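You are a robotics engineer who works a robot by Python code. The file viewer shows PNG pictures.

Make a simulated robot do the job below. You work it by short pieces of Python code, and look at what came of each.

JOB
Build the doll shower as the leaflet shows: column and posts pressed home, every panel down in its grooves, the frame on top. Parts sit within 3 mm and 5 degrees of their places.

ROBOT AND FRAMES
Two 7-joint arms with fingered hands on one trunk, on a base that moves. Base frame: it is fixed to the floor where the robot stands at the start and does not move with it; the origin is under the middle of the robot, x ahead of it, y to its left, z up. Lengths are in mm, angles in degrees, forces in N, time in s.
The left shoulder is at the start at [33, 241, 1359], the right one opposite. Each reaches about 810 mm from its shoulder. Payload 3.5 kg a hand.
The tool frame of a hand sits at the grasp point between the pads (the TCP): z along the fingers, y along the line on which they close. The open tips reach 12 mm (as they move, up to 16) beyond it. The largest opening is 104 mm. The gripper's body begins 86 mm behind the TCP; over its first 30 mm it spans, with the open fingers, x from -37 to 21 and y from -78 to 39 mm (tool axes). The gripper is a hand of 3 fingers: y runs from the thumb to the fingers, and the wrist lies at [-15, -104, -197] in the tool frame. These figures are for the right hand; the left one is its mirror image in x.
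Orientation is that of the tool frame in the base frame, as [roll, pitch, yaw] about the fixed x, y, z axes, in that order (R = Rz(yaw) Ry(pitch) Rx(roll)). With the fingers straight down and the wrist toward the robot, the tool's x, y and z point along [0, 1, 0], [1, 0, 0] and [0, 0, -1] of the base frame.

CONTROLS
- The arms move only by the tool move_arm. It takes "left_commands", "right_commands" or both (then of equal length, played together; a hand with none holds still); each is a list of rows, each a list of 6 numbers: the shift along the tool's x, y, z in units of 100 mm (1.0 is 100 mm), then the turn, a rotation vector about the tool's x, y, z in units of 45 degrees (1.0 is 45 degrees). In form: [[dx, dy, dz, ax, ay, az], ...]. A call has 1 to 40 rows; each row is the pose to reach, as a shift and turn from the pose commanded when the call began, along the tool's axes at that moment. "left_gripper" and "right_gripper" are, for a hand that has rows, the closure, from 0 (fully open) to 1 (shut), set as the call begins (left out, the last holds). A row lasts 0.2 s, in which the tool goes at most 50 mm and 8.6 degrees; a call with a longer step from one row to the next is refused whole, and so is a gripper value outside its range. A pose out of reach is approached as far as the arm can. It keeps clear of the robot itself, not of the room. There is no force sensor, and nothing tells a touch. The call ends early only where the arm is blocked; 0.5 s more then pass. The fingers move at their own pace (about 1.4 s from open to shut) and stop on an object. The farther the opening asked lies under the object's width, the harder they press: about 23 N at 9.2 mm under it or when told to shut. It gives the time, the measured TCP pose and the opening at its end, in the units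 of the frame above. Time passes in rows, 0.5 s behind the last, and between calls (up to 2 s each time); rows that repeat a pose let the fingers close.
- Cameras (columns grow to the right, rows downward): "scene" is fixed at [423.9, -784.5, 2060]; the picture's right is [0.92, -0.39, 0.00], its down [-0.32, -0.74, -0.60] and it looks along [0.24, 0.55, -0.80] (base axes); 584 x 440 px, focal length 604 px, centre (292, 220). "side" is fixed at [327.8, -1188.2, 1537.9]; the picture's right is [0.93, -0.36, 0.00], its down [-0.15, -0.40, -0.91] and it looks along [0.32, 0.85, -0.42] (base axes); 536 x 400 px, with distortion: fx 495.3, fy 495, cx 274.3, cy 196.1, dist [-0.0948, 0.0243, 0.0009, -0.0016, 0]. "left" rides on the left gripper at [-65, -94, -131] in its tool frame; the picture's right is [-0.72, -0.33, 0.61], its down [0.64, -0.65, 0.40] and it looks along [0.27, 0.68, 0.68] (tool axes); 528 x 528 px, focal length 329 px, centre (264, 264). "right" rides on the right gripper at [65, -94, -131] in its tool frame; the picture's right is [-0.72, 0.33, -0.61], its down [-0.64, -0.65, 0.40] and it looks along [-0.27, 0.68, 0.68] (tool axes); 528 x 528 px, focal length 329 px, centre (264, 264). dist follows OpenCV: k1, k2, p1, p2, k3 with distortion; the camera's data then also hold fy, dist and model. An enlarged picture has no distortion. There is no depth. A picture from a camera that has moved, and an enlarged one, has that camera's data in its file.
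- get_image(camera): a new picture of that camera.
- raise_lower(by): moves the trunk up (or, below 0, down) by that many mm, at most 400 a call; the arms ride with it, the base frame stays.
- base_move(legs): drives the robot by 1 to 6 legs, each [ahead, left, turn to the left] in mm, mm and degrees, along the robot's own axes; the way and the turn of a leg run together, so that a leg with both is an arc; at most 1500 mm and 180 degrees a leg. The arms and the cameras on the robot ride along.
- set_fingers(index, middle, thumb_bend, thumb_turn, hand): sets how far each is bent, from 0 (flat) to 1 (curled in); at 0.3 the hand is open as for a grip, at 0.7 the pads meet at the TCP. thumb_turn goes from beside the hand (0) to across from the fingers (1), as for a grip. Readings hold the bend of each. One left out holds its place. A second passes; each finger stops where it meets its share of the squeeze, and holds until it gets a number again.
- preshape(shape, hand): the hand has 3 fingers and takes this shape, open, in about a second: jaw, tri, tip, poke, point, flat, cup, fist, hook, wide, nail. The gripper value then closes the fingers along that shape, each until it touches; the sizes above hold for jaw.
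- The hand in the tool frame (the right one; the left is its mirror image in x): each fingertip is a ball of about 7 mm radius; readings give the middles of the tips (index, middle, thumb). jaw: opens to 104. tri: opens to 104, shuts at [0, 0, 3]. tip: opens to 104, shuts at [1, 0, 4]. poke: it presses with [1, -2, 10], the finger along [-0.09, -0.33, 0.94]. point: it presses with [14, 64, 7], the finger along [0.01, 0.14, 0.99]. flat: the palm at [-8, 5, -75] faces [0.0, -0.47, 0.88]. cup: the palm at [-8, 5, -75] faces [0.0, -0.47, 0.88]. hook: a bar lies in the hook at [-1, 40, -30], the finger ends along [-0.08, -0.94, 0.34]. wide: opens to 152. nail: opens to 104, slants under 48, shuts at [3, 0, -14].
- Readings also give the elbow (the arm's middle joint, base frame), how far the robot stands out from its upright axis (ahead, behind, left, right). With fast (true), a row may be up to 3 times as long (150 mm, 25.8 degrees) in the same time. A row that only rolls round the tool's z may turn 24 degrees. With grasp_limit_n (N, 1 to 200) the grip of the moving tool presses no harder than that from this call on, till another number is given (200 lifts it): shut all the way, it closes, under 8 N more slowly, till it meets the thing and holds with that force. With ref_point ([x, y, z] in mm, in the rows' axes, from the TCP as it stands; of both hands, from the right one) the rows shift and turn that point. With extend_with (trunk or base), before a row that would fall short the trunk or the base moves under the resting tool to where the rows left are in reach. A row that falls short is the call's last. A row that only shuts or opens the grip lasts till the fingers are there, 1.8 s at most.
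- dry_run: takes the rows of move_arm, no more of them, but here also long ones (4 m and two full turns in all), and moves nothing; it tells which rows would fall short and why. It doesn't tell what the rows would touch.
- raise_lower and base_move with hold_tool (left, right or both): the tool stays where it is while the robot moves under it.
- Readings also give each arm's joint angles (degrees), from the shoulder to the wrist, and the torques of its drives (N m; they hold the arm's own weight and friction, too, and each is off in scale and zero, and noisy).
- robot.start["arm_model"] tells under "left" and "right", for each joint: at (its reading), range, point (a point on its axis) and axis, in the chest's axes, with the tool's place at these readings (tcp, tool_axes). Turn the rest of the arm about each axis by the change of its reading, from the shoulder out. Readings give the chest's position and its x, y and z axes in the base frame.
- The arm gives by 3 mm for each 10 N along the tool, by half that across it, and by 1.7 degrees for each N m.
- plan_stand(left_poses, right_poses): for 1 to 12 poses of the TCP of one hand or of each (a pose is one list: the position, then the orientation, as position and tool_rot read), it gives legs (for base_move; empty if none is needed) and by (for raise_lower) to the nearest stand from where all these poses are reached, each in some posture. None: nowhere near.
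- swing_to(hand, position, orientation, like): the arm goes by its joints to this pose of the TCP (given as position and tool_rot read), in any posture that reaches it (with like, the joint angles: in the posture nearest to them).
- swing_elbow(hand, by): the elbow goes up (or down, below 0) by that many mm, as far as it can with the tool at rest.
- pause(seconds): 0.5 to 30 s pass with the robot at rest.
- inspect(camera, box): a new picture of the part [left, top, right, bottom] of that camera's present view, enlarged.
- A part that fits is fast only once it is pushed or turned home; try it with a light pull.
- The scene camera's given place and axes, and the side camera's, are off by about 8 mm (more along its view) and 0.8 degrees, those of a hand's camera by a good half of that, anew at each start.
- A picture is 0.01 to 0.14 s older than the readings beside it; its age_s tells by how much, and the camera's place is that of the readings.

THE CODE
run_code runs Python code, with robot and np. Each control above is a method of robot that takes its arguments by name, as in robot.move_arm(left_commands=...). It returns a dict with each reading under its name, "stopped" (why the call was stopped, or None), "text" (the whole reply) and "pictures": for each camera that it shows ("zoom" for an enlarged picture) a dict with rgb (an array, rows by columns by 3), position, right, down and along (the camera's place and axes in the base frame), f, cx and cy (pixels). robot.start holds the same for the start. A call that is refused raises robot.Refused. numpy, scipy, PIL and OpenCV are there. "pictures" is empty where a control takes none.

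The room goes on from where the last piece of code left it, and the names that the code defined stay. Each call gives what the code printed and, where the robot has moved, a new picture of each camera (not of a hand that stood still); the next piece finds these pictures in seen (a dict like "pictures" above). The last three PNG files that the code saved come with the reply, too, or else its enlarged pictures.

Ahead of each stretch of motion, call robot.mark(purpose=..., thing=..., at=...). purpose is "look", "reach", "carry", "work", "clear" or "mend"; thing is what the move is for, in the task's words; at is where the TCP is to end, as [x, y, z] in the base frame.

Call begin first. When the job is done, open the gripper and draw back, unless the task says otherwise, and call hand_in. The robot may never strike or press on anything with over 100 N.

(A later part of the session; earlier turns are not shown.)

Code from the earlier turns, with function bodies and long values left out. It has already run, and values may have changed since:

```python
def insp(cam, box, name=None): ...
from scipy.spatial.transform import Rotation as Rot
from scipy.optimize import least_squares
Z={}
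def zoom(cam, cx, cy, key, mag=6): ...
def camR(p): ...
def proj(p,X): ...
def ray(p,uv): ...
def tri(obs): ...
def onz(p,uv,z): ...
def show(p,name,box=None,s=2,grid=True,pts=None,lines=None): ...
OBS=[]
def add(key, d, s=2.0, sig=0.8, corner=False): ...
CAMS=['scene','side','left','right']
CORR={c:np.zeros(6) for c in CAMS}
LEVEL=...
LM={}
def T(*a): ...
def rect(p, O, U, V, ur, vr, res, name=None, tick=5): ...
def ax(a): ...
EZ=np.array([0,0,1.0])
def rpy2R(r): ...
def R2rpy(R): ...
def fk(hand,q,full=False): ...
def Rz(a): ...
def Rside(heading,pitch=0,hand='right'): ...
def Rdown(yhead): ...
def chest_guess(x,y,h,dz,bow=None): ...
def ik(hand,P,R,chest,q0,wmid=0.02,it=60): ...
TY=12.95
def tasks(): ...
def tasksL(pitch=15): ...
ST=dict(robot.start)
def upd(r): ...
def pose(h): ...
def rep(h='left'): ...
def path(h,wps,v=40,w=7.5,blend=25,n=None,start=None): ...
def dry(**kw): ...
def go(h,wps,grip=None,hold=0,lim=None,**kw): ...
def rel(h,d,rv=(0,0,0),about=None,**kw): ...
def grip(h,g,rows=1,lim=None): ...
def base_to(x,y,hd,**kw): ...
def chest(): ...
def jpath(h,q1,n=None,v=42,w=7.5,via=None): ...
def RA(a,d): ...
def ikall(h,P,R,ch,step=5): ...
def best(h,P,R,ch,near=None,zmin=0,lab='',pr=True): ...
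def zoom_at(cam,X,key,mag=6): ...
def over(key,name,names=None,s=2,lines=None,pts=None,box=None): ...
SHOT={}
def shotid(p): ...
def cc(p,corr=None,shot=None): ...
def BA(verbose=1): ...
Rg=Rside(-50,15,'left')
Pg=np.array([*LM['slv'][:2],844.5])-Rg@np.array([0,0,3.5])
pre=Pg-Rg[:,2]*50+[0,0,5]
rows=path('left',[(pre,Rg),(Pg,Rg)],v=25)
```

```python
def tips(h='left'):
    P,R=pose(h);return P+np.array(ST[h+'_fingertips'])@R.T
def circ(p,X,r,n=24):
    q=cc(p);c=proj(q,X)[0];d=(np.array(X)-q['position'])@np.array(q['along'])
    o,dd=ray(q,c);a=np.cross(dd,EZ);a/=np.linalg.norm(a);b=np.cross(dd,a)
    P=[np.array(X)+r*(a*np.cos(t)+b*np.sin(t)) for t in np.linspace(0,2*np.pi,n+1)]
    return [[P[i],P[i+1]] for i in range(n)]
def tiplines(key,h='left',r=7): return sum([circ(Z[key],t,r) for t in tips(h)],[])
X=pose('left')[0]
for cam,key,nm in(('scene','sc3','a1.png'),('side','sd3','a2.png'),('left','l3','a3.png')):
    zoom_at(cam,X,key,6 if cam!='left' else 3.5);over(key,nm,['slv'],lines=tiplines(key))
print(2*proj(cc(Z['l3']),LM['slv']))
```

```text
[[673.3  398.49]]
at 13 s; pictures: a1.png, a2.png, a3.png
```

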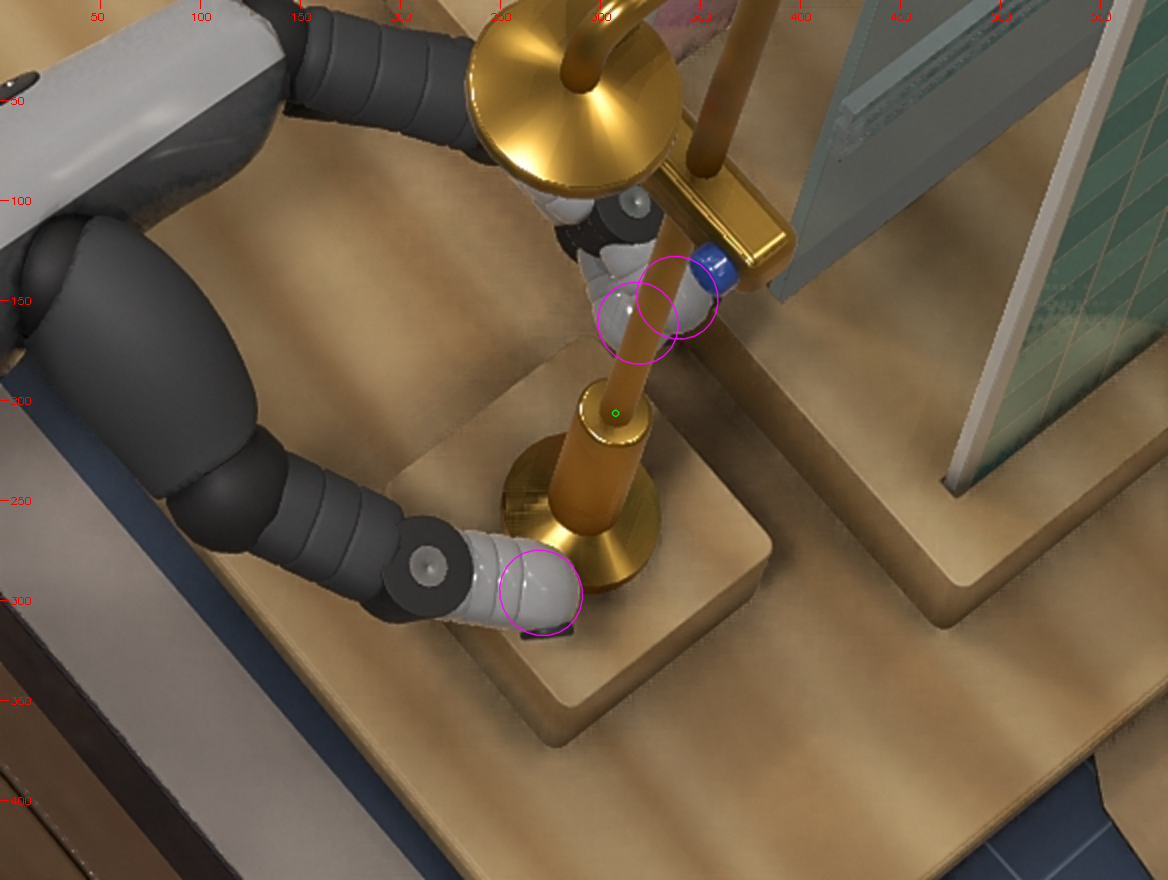

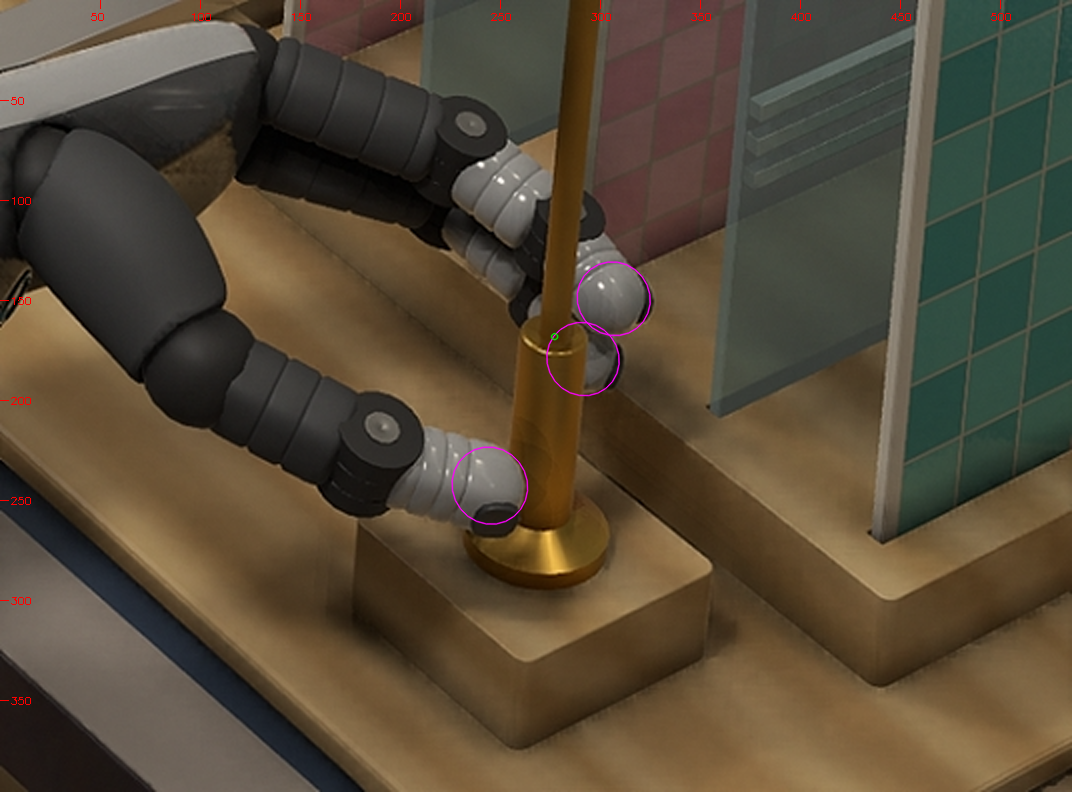

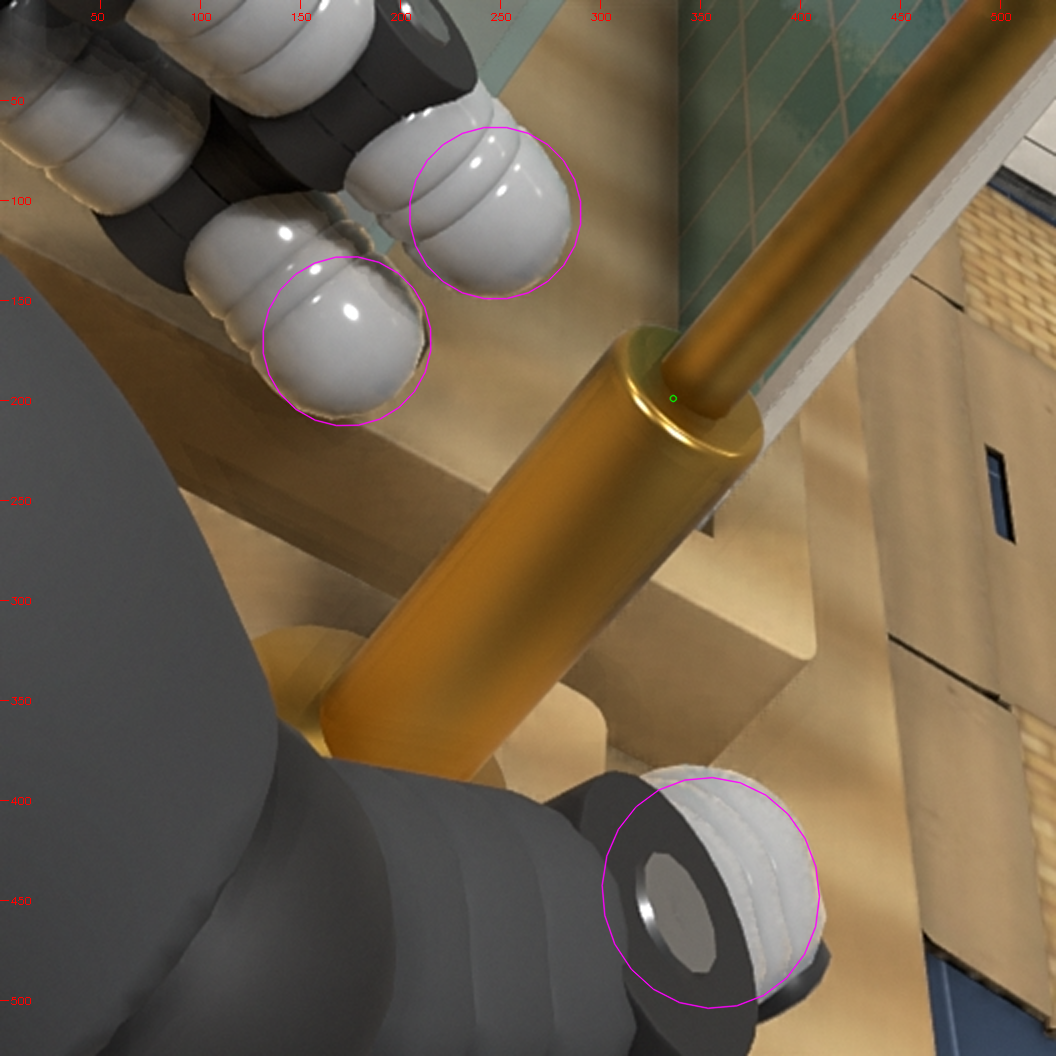

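```python
add('l3',dict(slv=(690,391)),sig=2)
FIX=[] # (picture key, world point, uv, sigma, in_hand)
P,R=pose('left')
robot.mark(purpose='reach',thing='column',at=P.round(0).tolist())
d=np.array([0,-0.4,1.0])/100
upd(robot.move_arm(left_commands=[[*map(float,d),0,0,0]]*4,left_gripper=1.0));rep()
X=pose('left')[0]
for cam,key,nm in(('scene','sc4','a1.png'),('side','sd4','a2.png'),('left','l4','a3.png')):
    zoom_at(cam,X,key,6 if cam!='left' else 3.5);over(key,nm,['slv'],lines=tiplines(key))
```

```text
t 14.4 left [799.3, -439.2, 845.8] [179.6, 74.9, 129.7] w 17.9 
  q [0.6, -2.9, -17.8, 109.3, -25.8, -24.9, 100.9] tq [4.62, -2.22, -0.85, 5.21, -0.23, 0.93, -0.03] elbow [334.6, -257.3, 855.4] 
  tips [[-6.3, 12.9, 4.0], [10.6, 13.0, 3.8], [0.0, -19.2, 2.9]] base [255.1, -470.2, -4.4] chest [318.1, -473.5, 1159.8] [0.1674, -0.0131, 0.9858]
at 15 s; pictures: scene, left, side, a1.png, a2.png, a3.png
```

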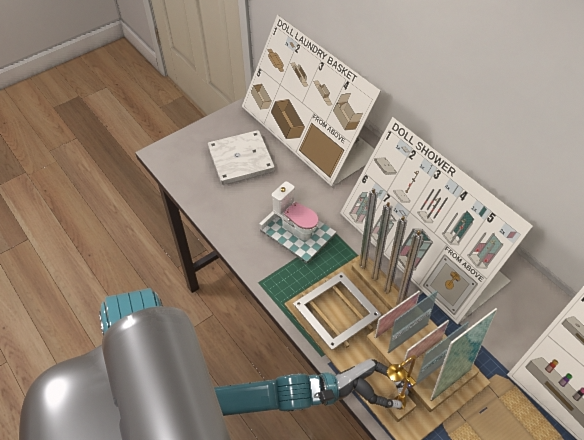

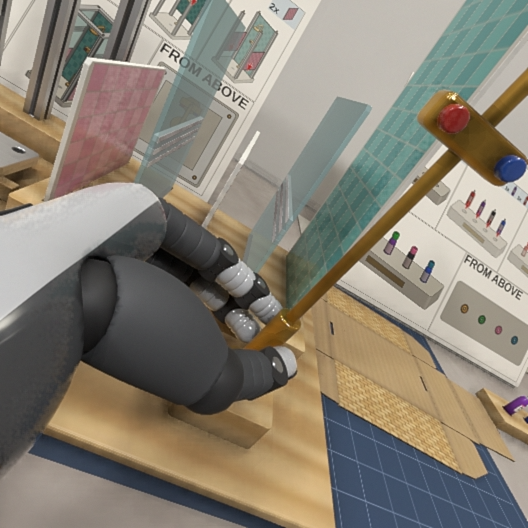

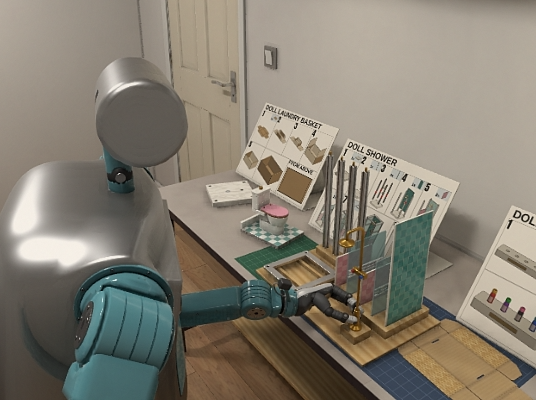

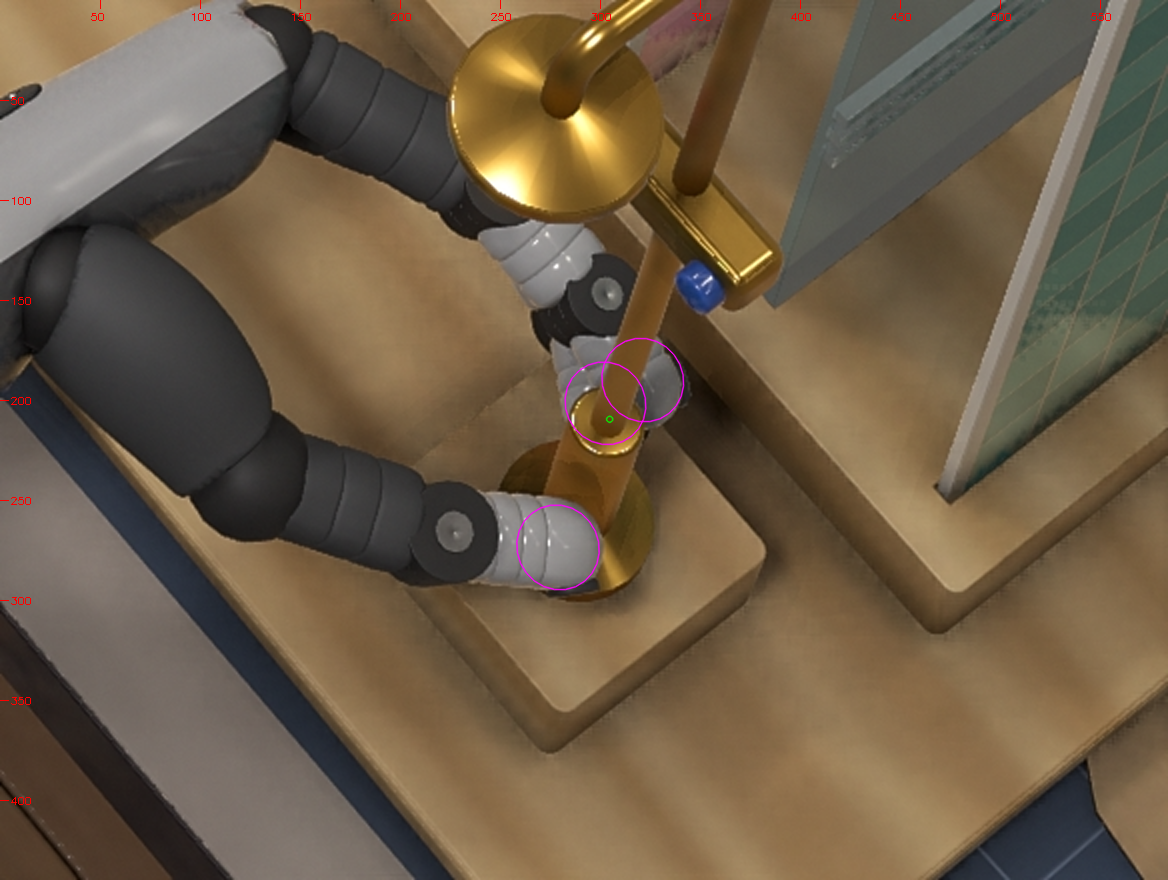

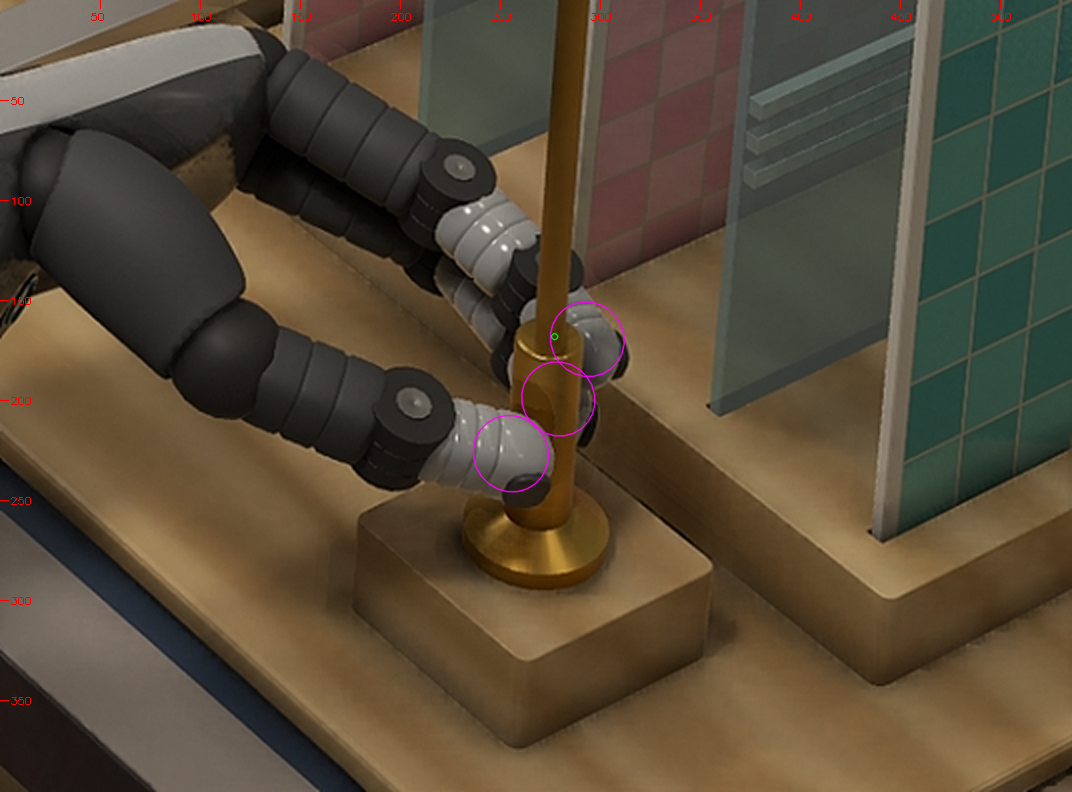

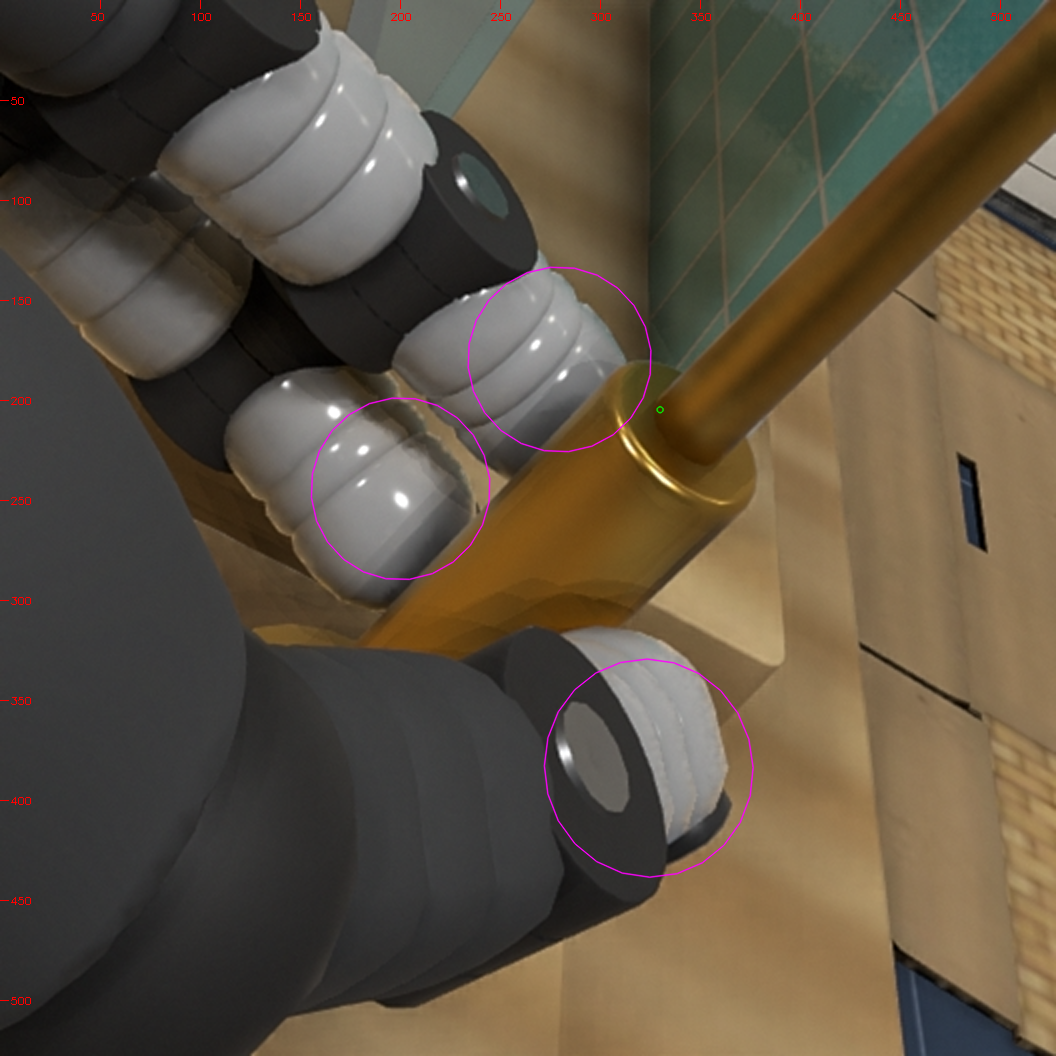

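```python
r=robot.get_image(camera='scene');print({k:v for k,v in r.items() if k.startswith('left')}, r.keys())
P,R=pose('left')
rows=path('left',[(P+[0,0,22],None)],v=8)
P1_=P+[0,0,22]
r2=path('left',[(P+[0,0,70],None),(P+[-25,25,150],None)],v=28,start=(P1_,R))
off=np.array(rows[-1]);rows=rows[:-1]+[list(map(float,np.array(x)+off)) for x in r2]
robot.mark(purpose='carry',thing='column',at=(P+[-25,25,150]).round(0).tolist())
upd(robot.move_arm(left_commands=rows));rep()
X=pose('left')[0]
zoom_at('scene',X+[0,0,60],'sc5',3.5);show(Z['sc5'],'a1.png')
zoom_at('side',X+[0,0,-10],'sd5',6);over('sd5','a2.png',lines=tiplines('sd5'))
zoom_at('side',X+[0,0,90],'sd5b',3);show(Z['sd5b'],'a3.png');
```

```text
{} dict_keys(['stopped', 'text', 'taken', 'pictures'])
t 18.4 left [773.6, -415.0, 994.5] [179.6, 74.9, 129.7] w 4.6 
  q [13.1, 13.0, -27.6, 137.4, -18.3, -62.4, 107.0] tq [5.63, -0.69, 1.41, 4.28, -0.63, 0.91, -0.01] elbow [404.6, -182.0, 860.5] 
  tips [[-7.7, 5.9, 4.0], [10.7, 7.1, 4.5], [1.2, -14.1, 2.2]] base [255.1, -470.2, -4.4] chest [318.1, -473.6, 1159.9] [0.1673, -0.0132, 0.9858]
at 18 s; pictures: scene, left, side, a1.png, a2.png, a3.png
```

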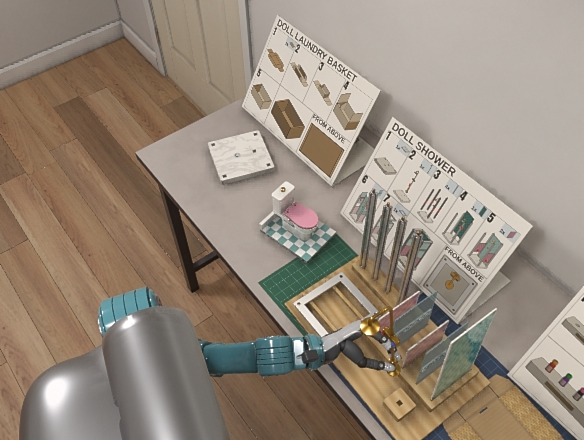

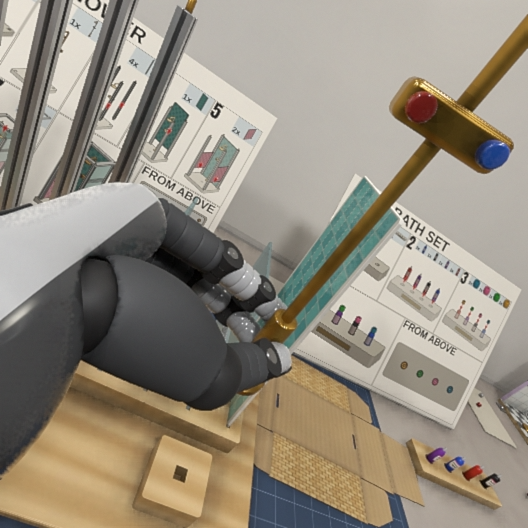

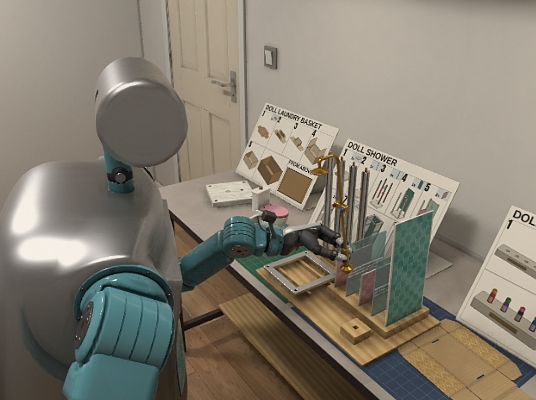

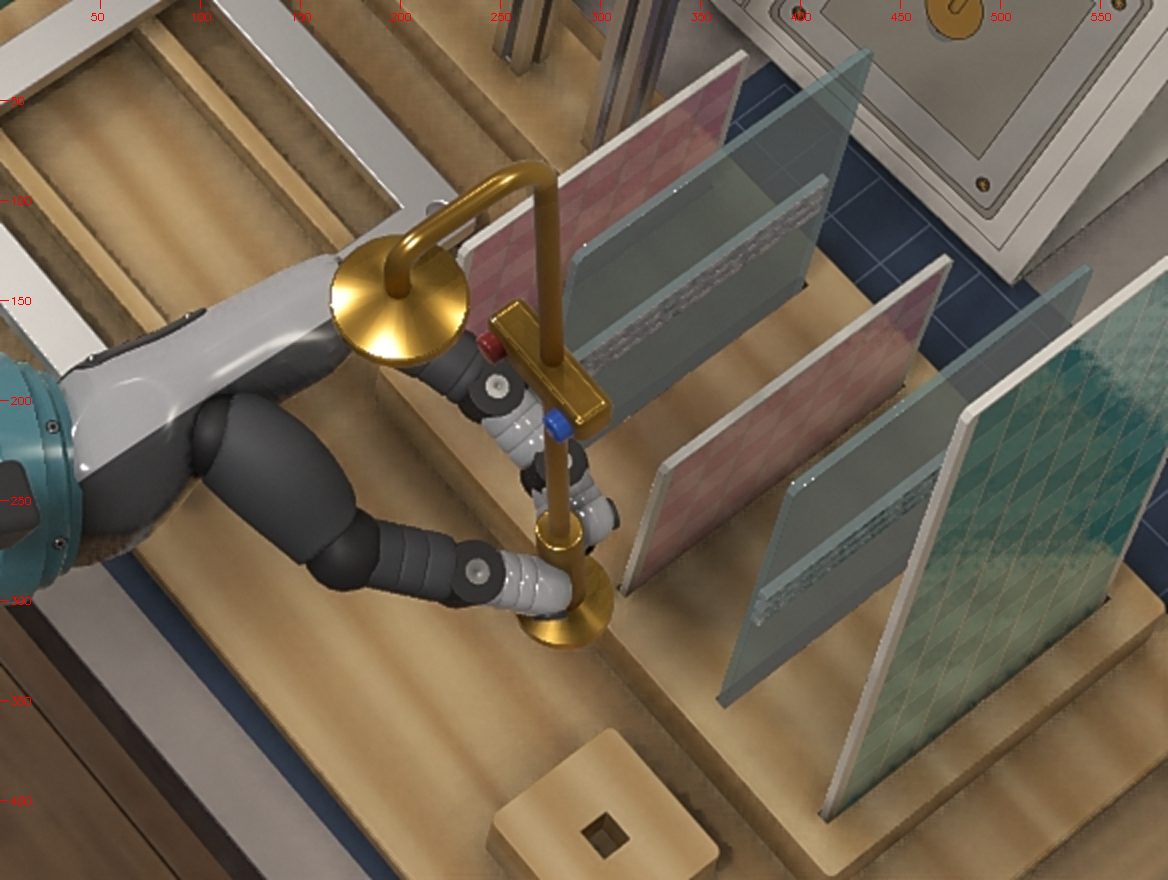

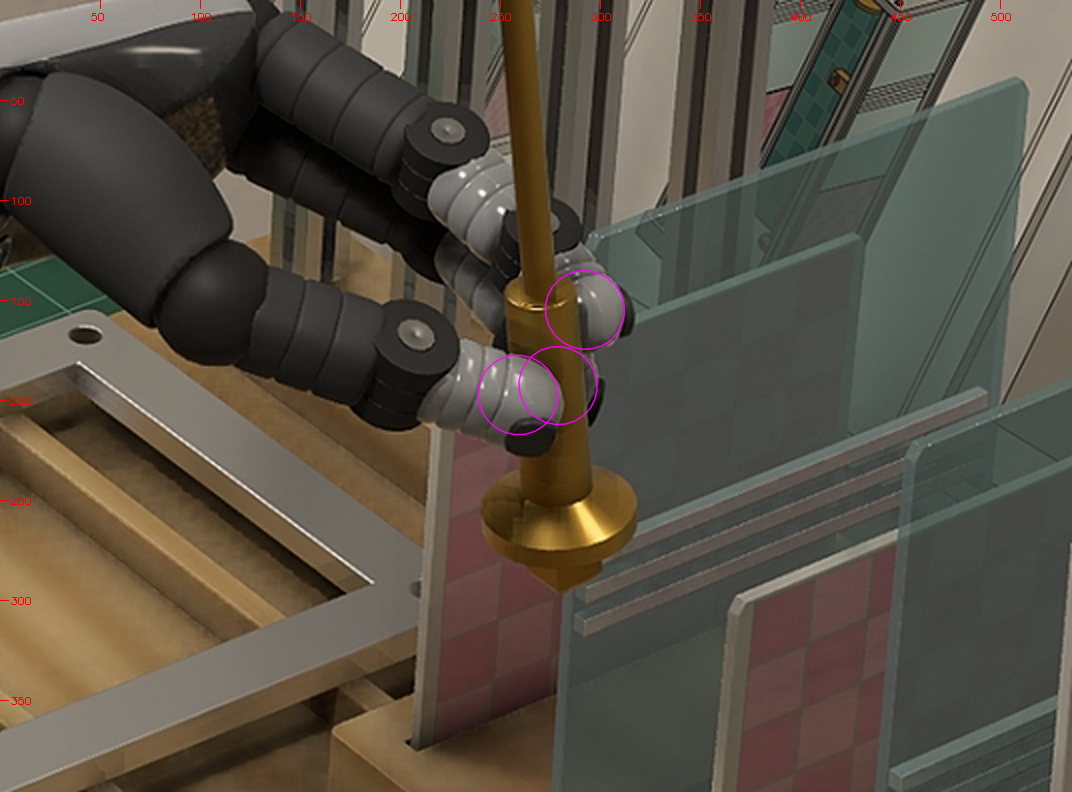

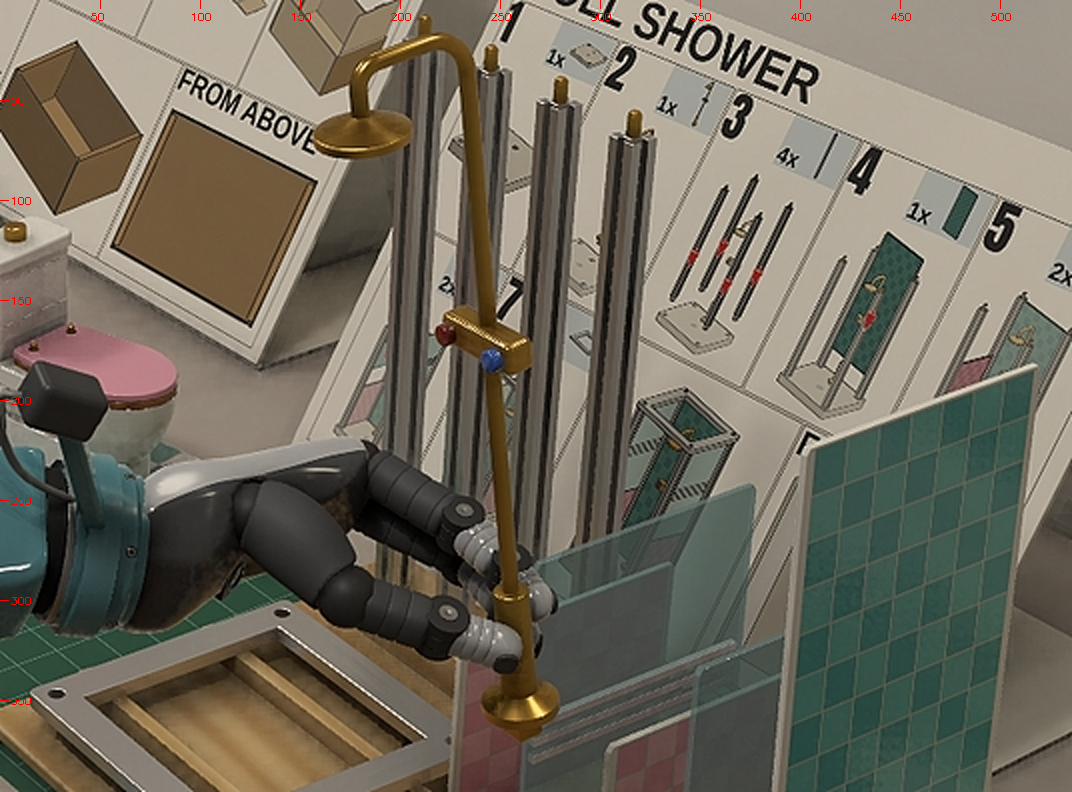

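```python
zoom_at('left',X,'l5',4);over('l5','a1.png',lines=tiplines('l5'))
zoom('left',430,130,'l5b',2.7);show(Z['l5b'],'a2.png')
zoom_at('scene',X,'sc5c',6);over('sc5c','a3.png',lines=tiplines('sc5c'));
```

```text
at 18 s; pictures: a1.png, a2.png, a3.png
```

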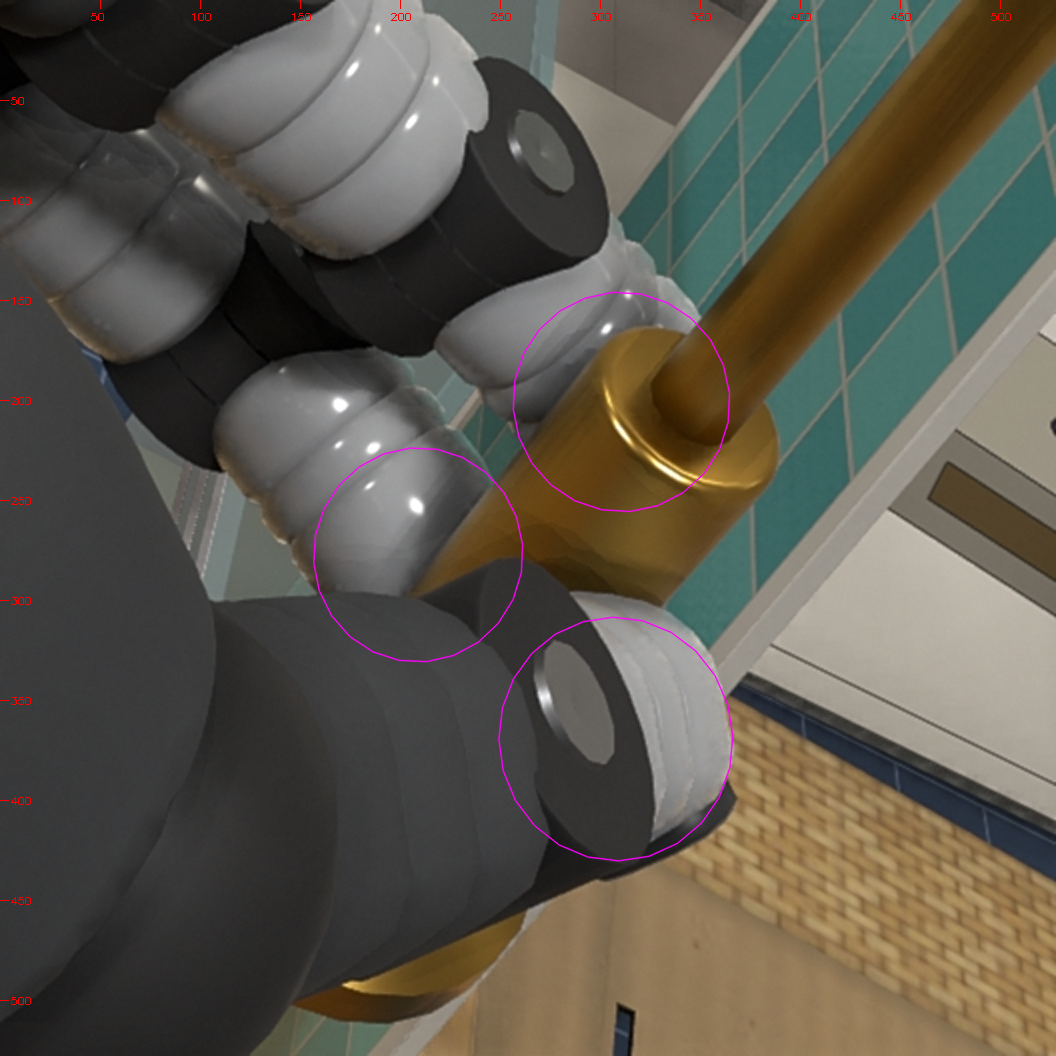

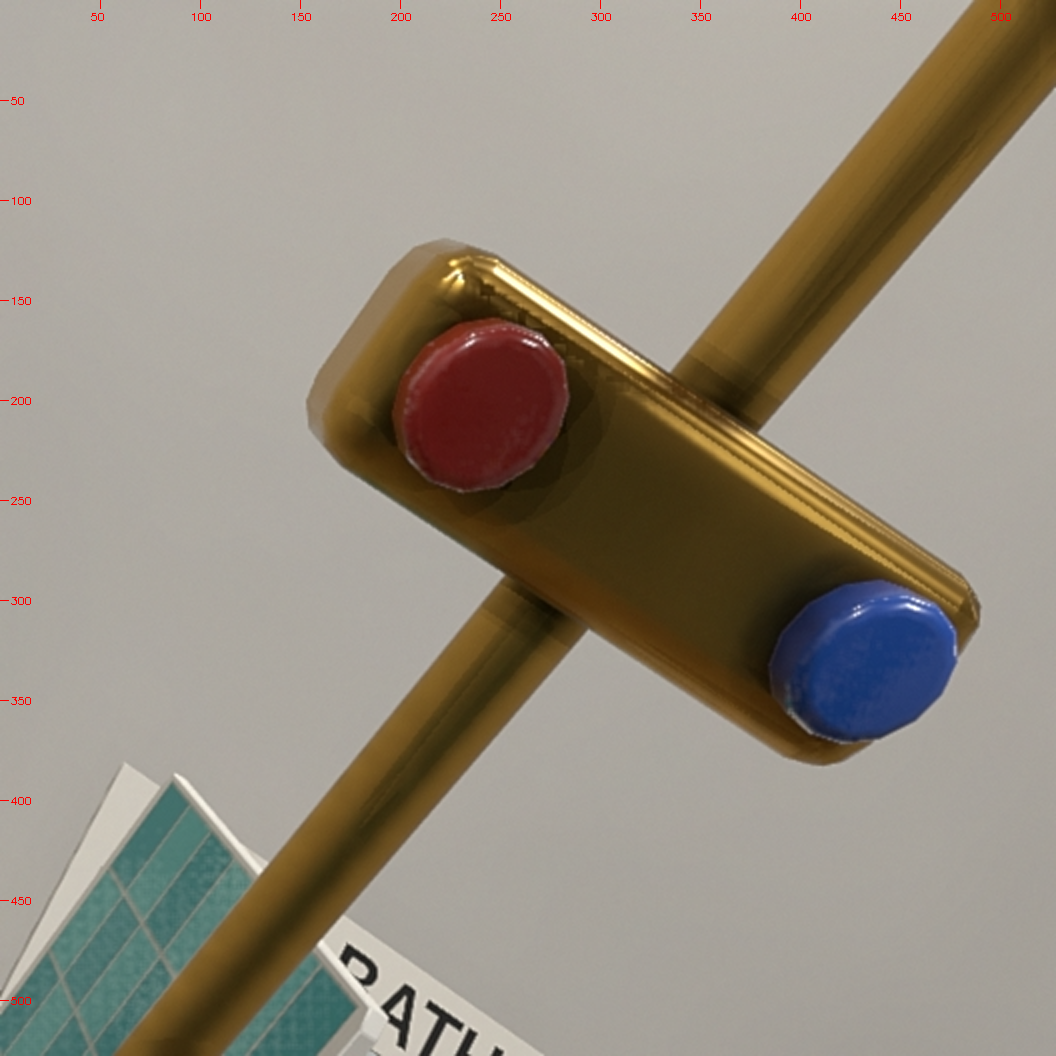

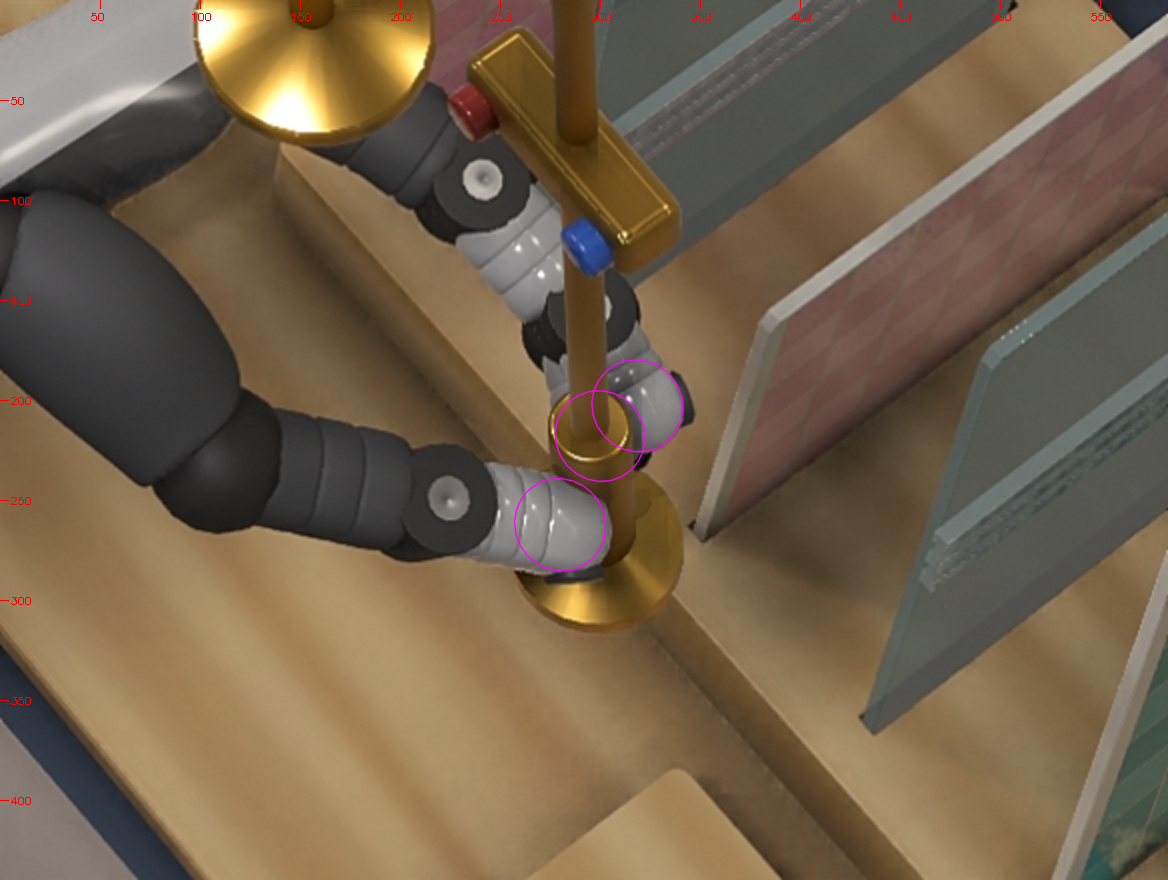

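```python
O=np.array([*LM['slv'][:2],810.0])
for n in('slv','valve','head','blue'): print(n,Rz(-TY)@(LM[n]-O))
print('holder hole top z', T(('sc5',(605,835)),('sd_p2',(389,597))))
MC=dict(slv=[0,0,49.3],valve=[0,0,156],head=[-42,0,246.5],blue=[-9,-13,150.5],red=[-9,13,150.5])
def fitpts(model,obs,P0,R0,pr=True):
    P={k:cc(Z[k]) for k in obs}
    def res(x):
        R=Rot.from_rotvec(x[3:]/100).as_matrix()@R0
        return np.concatenate([(proj(P[k],np.array([R@np.array(model[n])+P0+x[:3] for n in d]))*2-np.array(list(d.values()))).ravel()*np.linalg.norm(P0-P[k]['position'])/P[k]['f']/2 for k,d in obs.items()])
    s=least_squares(res,np.zeros(6),loss='soft_l1',f_scale=0.5)
    if pr: print('res mm',res(s.x).round(1))
    return P0+s.x[:3],Rot.from_rotvec(s.x[3:]/100).as_matrix()@R0
Pc,Rc=fitpts(MC,dict(sc5c=dict(slv=(589,426),valve=(577,128),blue=(587,247),red=(472,111)),sc5=dict(head=(397,287)),sd5=dict(slv=(540,293)),sd5b=dict(head=(360,118),valve=(487,321),blue=(491,361),red=(444,335)),l5=dict(slv=(692,406)),l5b=dict(red=(481,405),blue=(864,661))),X-[0,0,35],Rz(TY))
print(Pc,R2rpy(Rc),Rc[:,2])
P,R=pose('left');print('in tool',R.T@(Pc-P),R.T@Rc[:,2]); 
for t in ST['left_fingertips']:
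    w=Rc.T@(P+R@np.array(t)-Pc);print(w,np.linalg.norm(w[:2]))
HP,HR=R.T@(Pc-P),R.T@Rc
```

```text
slv [ 0.    0.   49.18]
valve [ -0.14   0.3  156.32]
head [-42.39   0.36 247.04]
blue [ -9.09 -12.42 150.38]
holder hole top z (array([ 801.71, -441.18,  809.28]), [0.2, 0.2])
res mm [ 0.3 -0.7 -0.3 -0.7 -0.3 -0.7 -0.4 -0.2 -0.  -0.1  0.3 -0.3  0.  -0.8  0.2  0.8  0.2 -0.5  0.  -0.3 -1.   1.7  0.2  1.4  0.4  1.5]
[ 778.48 -419.58  959.29] [-3.69 -7.47 10.85] [-0.14  0.04  0.99]
in tool [32.26  0.72 15.59] [-0.92 -0.08 -0.37]
[ 9.45  0.55 40.85] 9.462222168457863
[ 6.1   6.04 23.56] 8.582080580033917
[-10.87  -5.3   34.89] 12.093444931323242
at 18 s; pictures: none, as the robot has not moved
```

```python
def chest_guess(x,y,h,dz):
    bow=2.15+max(0,-dz)*7.5/200
    C=Rz(h)@Rot.from_euler('y',bow,degrees=True).as_matrix()
    return np.array([x,y,0])+Rz(h)@np.array([13.3+max(0,-dz)*0.25,0,1360+dz]),C
BY=np.degrees(np.arctan2(*(LM['hB']+LM['hC']-LM['hA']-LM['hD'])[[1,0]]));print(BY)
def handfor(Pobj,Robj): 
    R=Robj@HR.T;return np.array(Pobj,float)-R@HP,R
PE,RE=handfor(LM['hE'],Rz(BY));print(PE,R2rpy(RE))
ref=np.array([20,10,0,105,10,-35,80])
for stand in [(250,-70,5,-200),(240,-40,5,-200),(260,-70,0,-200)]:
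    ch=chest_guess(*stand);print(stand)
    best('left',PE,RE,ch,ref,lab='  E')
    for n,hh in(('P1',175),('P4',110)): best('left',[*LM[n][:2],811+hh],Rside(TY-90,0,'left'),ch,ref,lab='  '+n)
    for n,hh in zip('BCAD',(175,190,130,130)): best('left',[*LM['h'+n][:2],802+hh],Rside(BY,0,'left'),ch,ref,lab='  '+n)
```

```text
-4.303658085422821
[787.2  378.63 835.55] [-167.91   67.57  126.65]
(250, -70, 5, -200)
  E [ 29.  23.  32.  67.  75. -72.   3.] elbow [411. 316. 907.] margin 43 n 83
  P1 [ 51.  12. -50.  80.  33. -10.  94.] elbow [520. 234. 944.] margin 35 n 64
  P4 [ 64. -17. -66.  27.  39.  16.  95.] elbow [ 555.   82. 1003.] margin 6 n 46
  B [ 15.  12.  18. 106. -17. -28. 115.] elbow [362. 254. 868.] margin 35 n 84
  C [ 11.   2.   2. 120. -41. -40. 126.] elbow [348. 192. 856.] margin 24 n 59
  A [ -5.   3.  33. 119.  13. -17.  88.] elbow [255. 203. 860.] margin 25 n 98
  D [-15. -10.  15. 131. -36. -17. 122.] elbow [217. 122. 874.] margin 13 n 52
(240, -40, 5, -200)
  E [ 27.  20.  28.  72.  74. -68.   7.] elbow [396. 333. 898.] margin 43 n 87
  P1 [ 55.   8. -55.  74.  17.  -8. 113.] elbow [526. 244. 957.] margin 31 n 64
  P4 none
  B [ 15.  13.  12. 107. -28. -32. 125.] elbow [353. 283. 868.] margin 36 n 70
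  C [ 13.   3.  -4. 118. -49. -45. 133.] elbow [346. 223. 857.] margin 26 n 55
  A [ -5.  -0.  29. 121.   1. -18.  96.] elbow [248. 215. 859.] margin 23 n 75
  D [-16.  -8.   6. 131. -55. -22. 138.] elbow [204. 158. 874.] margin 13 n 47
(260, -70, 0, -200)
  E [ 20.  25.  38.  73.  80. -72.   4.] elbow [411. 316. 900.] margin 43 n 82
  P1 [ 41.  13. -36.  90.  38. -17.  81.] elbow [516. 220. 913.] margin 36 n 64
  P4 [ 52.  -8. -49.  50.  47.   4.  70.] elbow [557. 108. 952.] margin 15 n 57
  B [ 10.  11.  27. 112. -11. -28. 110.] elbow [369. 243. 864.] margin 32 n 100
  C [  7.  -3.  13. 126. -35. -36. 117.] elbow [355. 159. 854.] margin 18 n 59
  A [-13.   3.  39. 121.  13. -15.  94.] elbow [250. 207. 871.] margin 23 n 113
  D [-20. -14.  22. 134. -30. -14. 119.] elbow [221. 109. 886.] margin 9 n 48
at 18 s; pictures: none, as the robot has not moved
```

```python
d,t=base_to(268,-85,0);print(d,t)
robot.mark(purpose='carry',thing='column',at=PE.round(0).tolist())
upd(robot.base_move(legs=[[float(d[0]),float(d[1]),float(t)]]));rep()
zoom('left',430,130,'l6b',2.7);show(Z['l6b'],'a2.png');
```

```text
[-16.69 385.05   0.  ] 4.4
t 21.1 left [770.3, 8.7, 993.5] [179.6, 74.9, 133.6] w 4.1 
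  q [13.2, 13.0, -27.5, 137.3, -18.2, -62.4, 107.0] tq [5.9, -0.58, 1.48, 4.38, -0.57, 0.96, 0.0] elbow [382.9, 212.6, 859.4] 
  tips [[-6.1, 7.4, 4.2], [10.7, 5.7, 3.5], [-0.2, -13.7, 2.7]] base [258.5, -82.0, -0.5] chest [319.0, -82.3, 1160.4] [0.1679, -0.0009, 0.9858]
at 21 s; pictures: scene, right, left, side, a2.png
```

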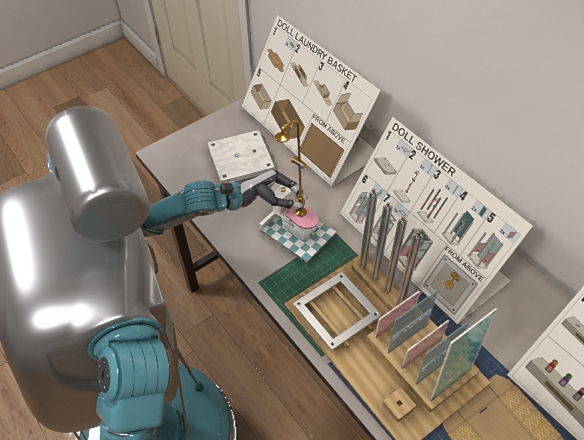

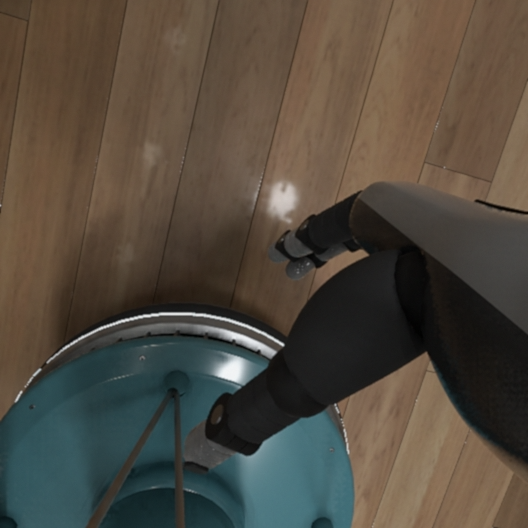

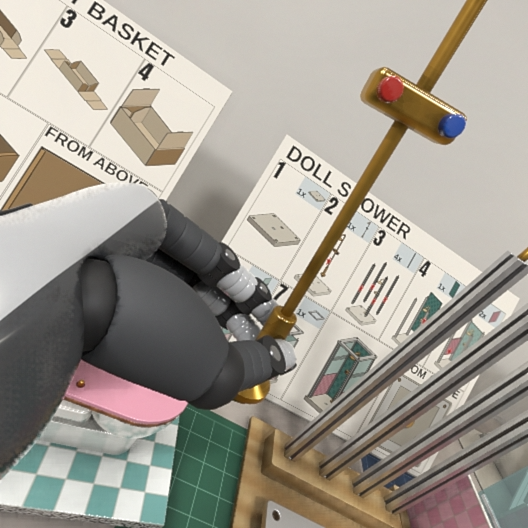

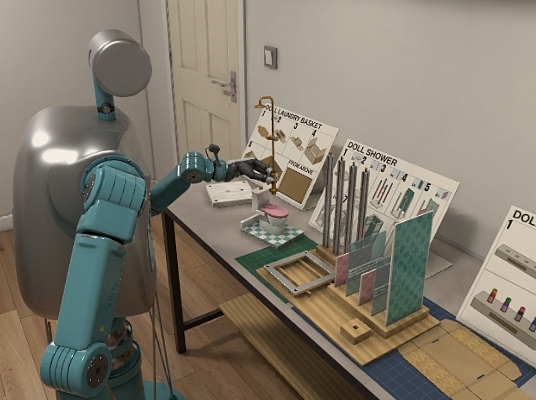

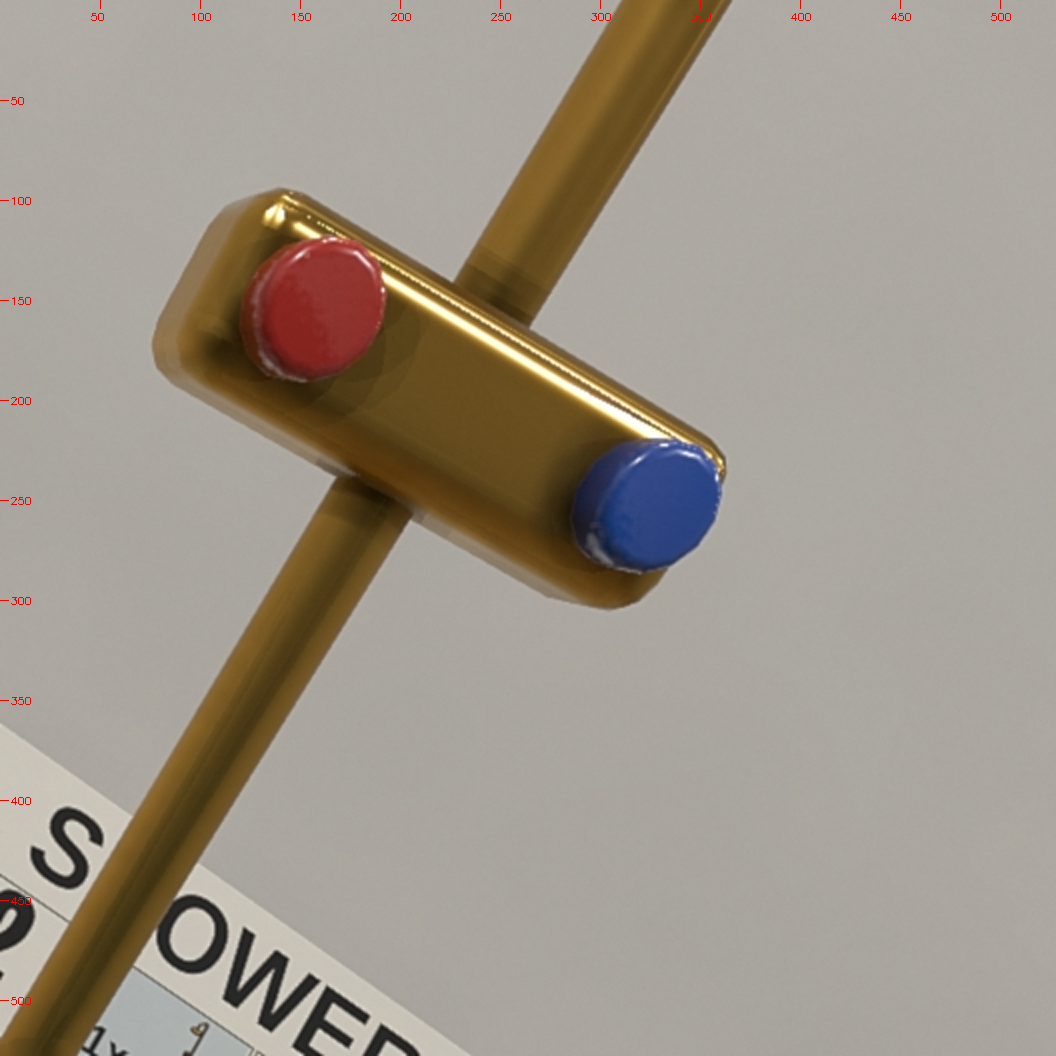

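```python
X=pose('left')[0]
zoom_at('scene',X+[0,0,90],'sc6',4);show(Z['sc6'],'a1.png')
zoom_at('side',X+[0,0,90],'sd6',3.6);show(Z['sd6'],'a2.png')
zoom_at('left',X+[0,0,-10],'l6',3.5);over('l6','a3.png',lines=tiplines('l6'));
```

```text
at 21 s; pictures: a1.png, a2.png, a3.png
```

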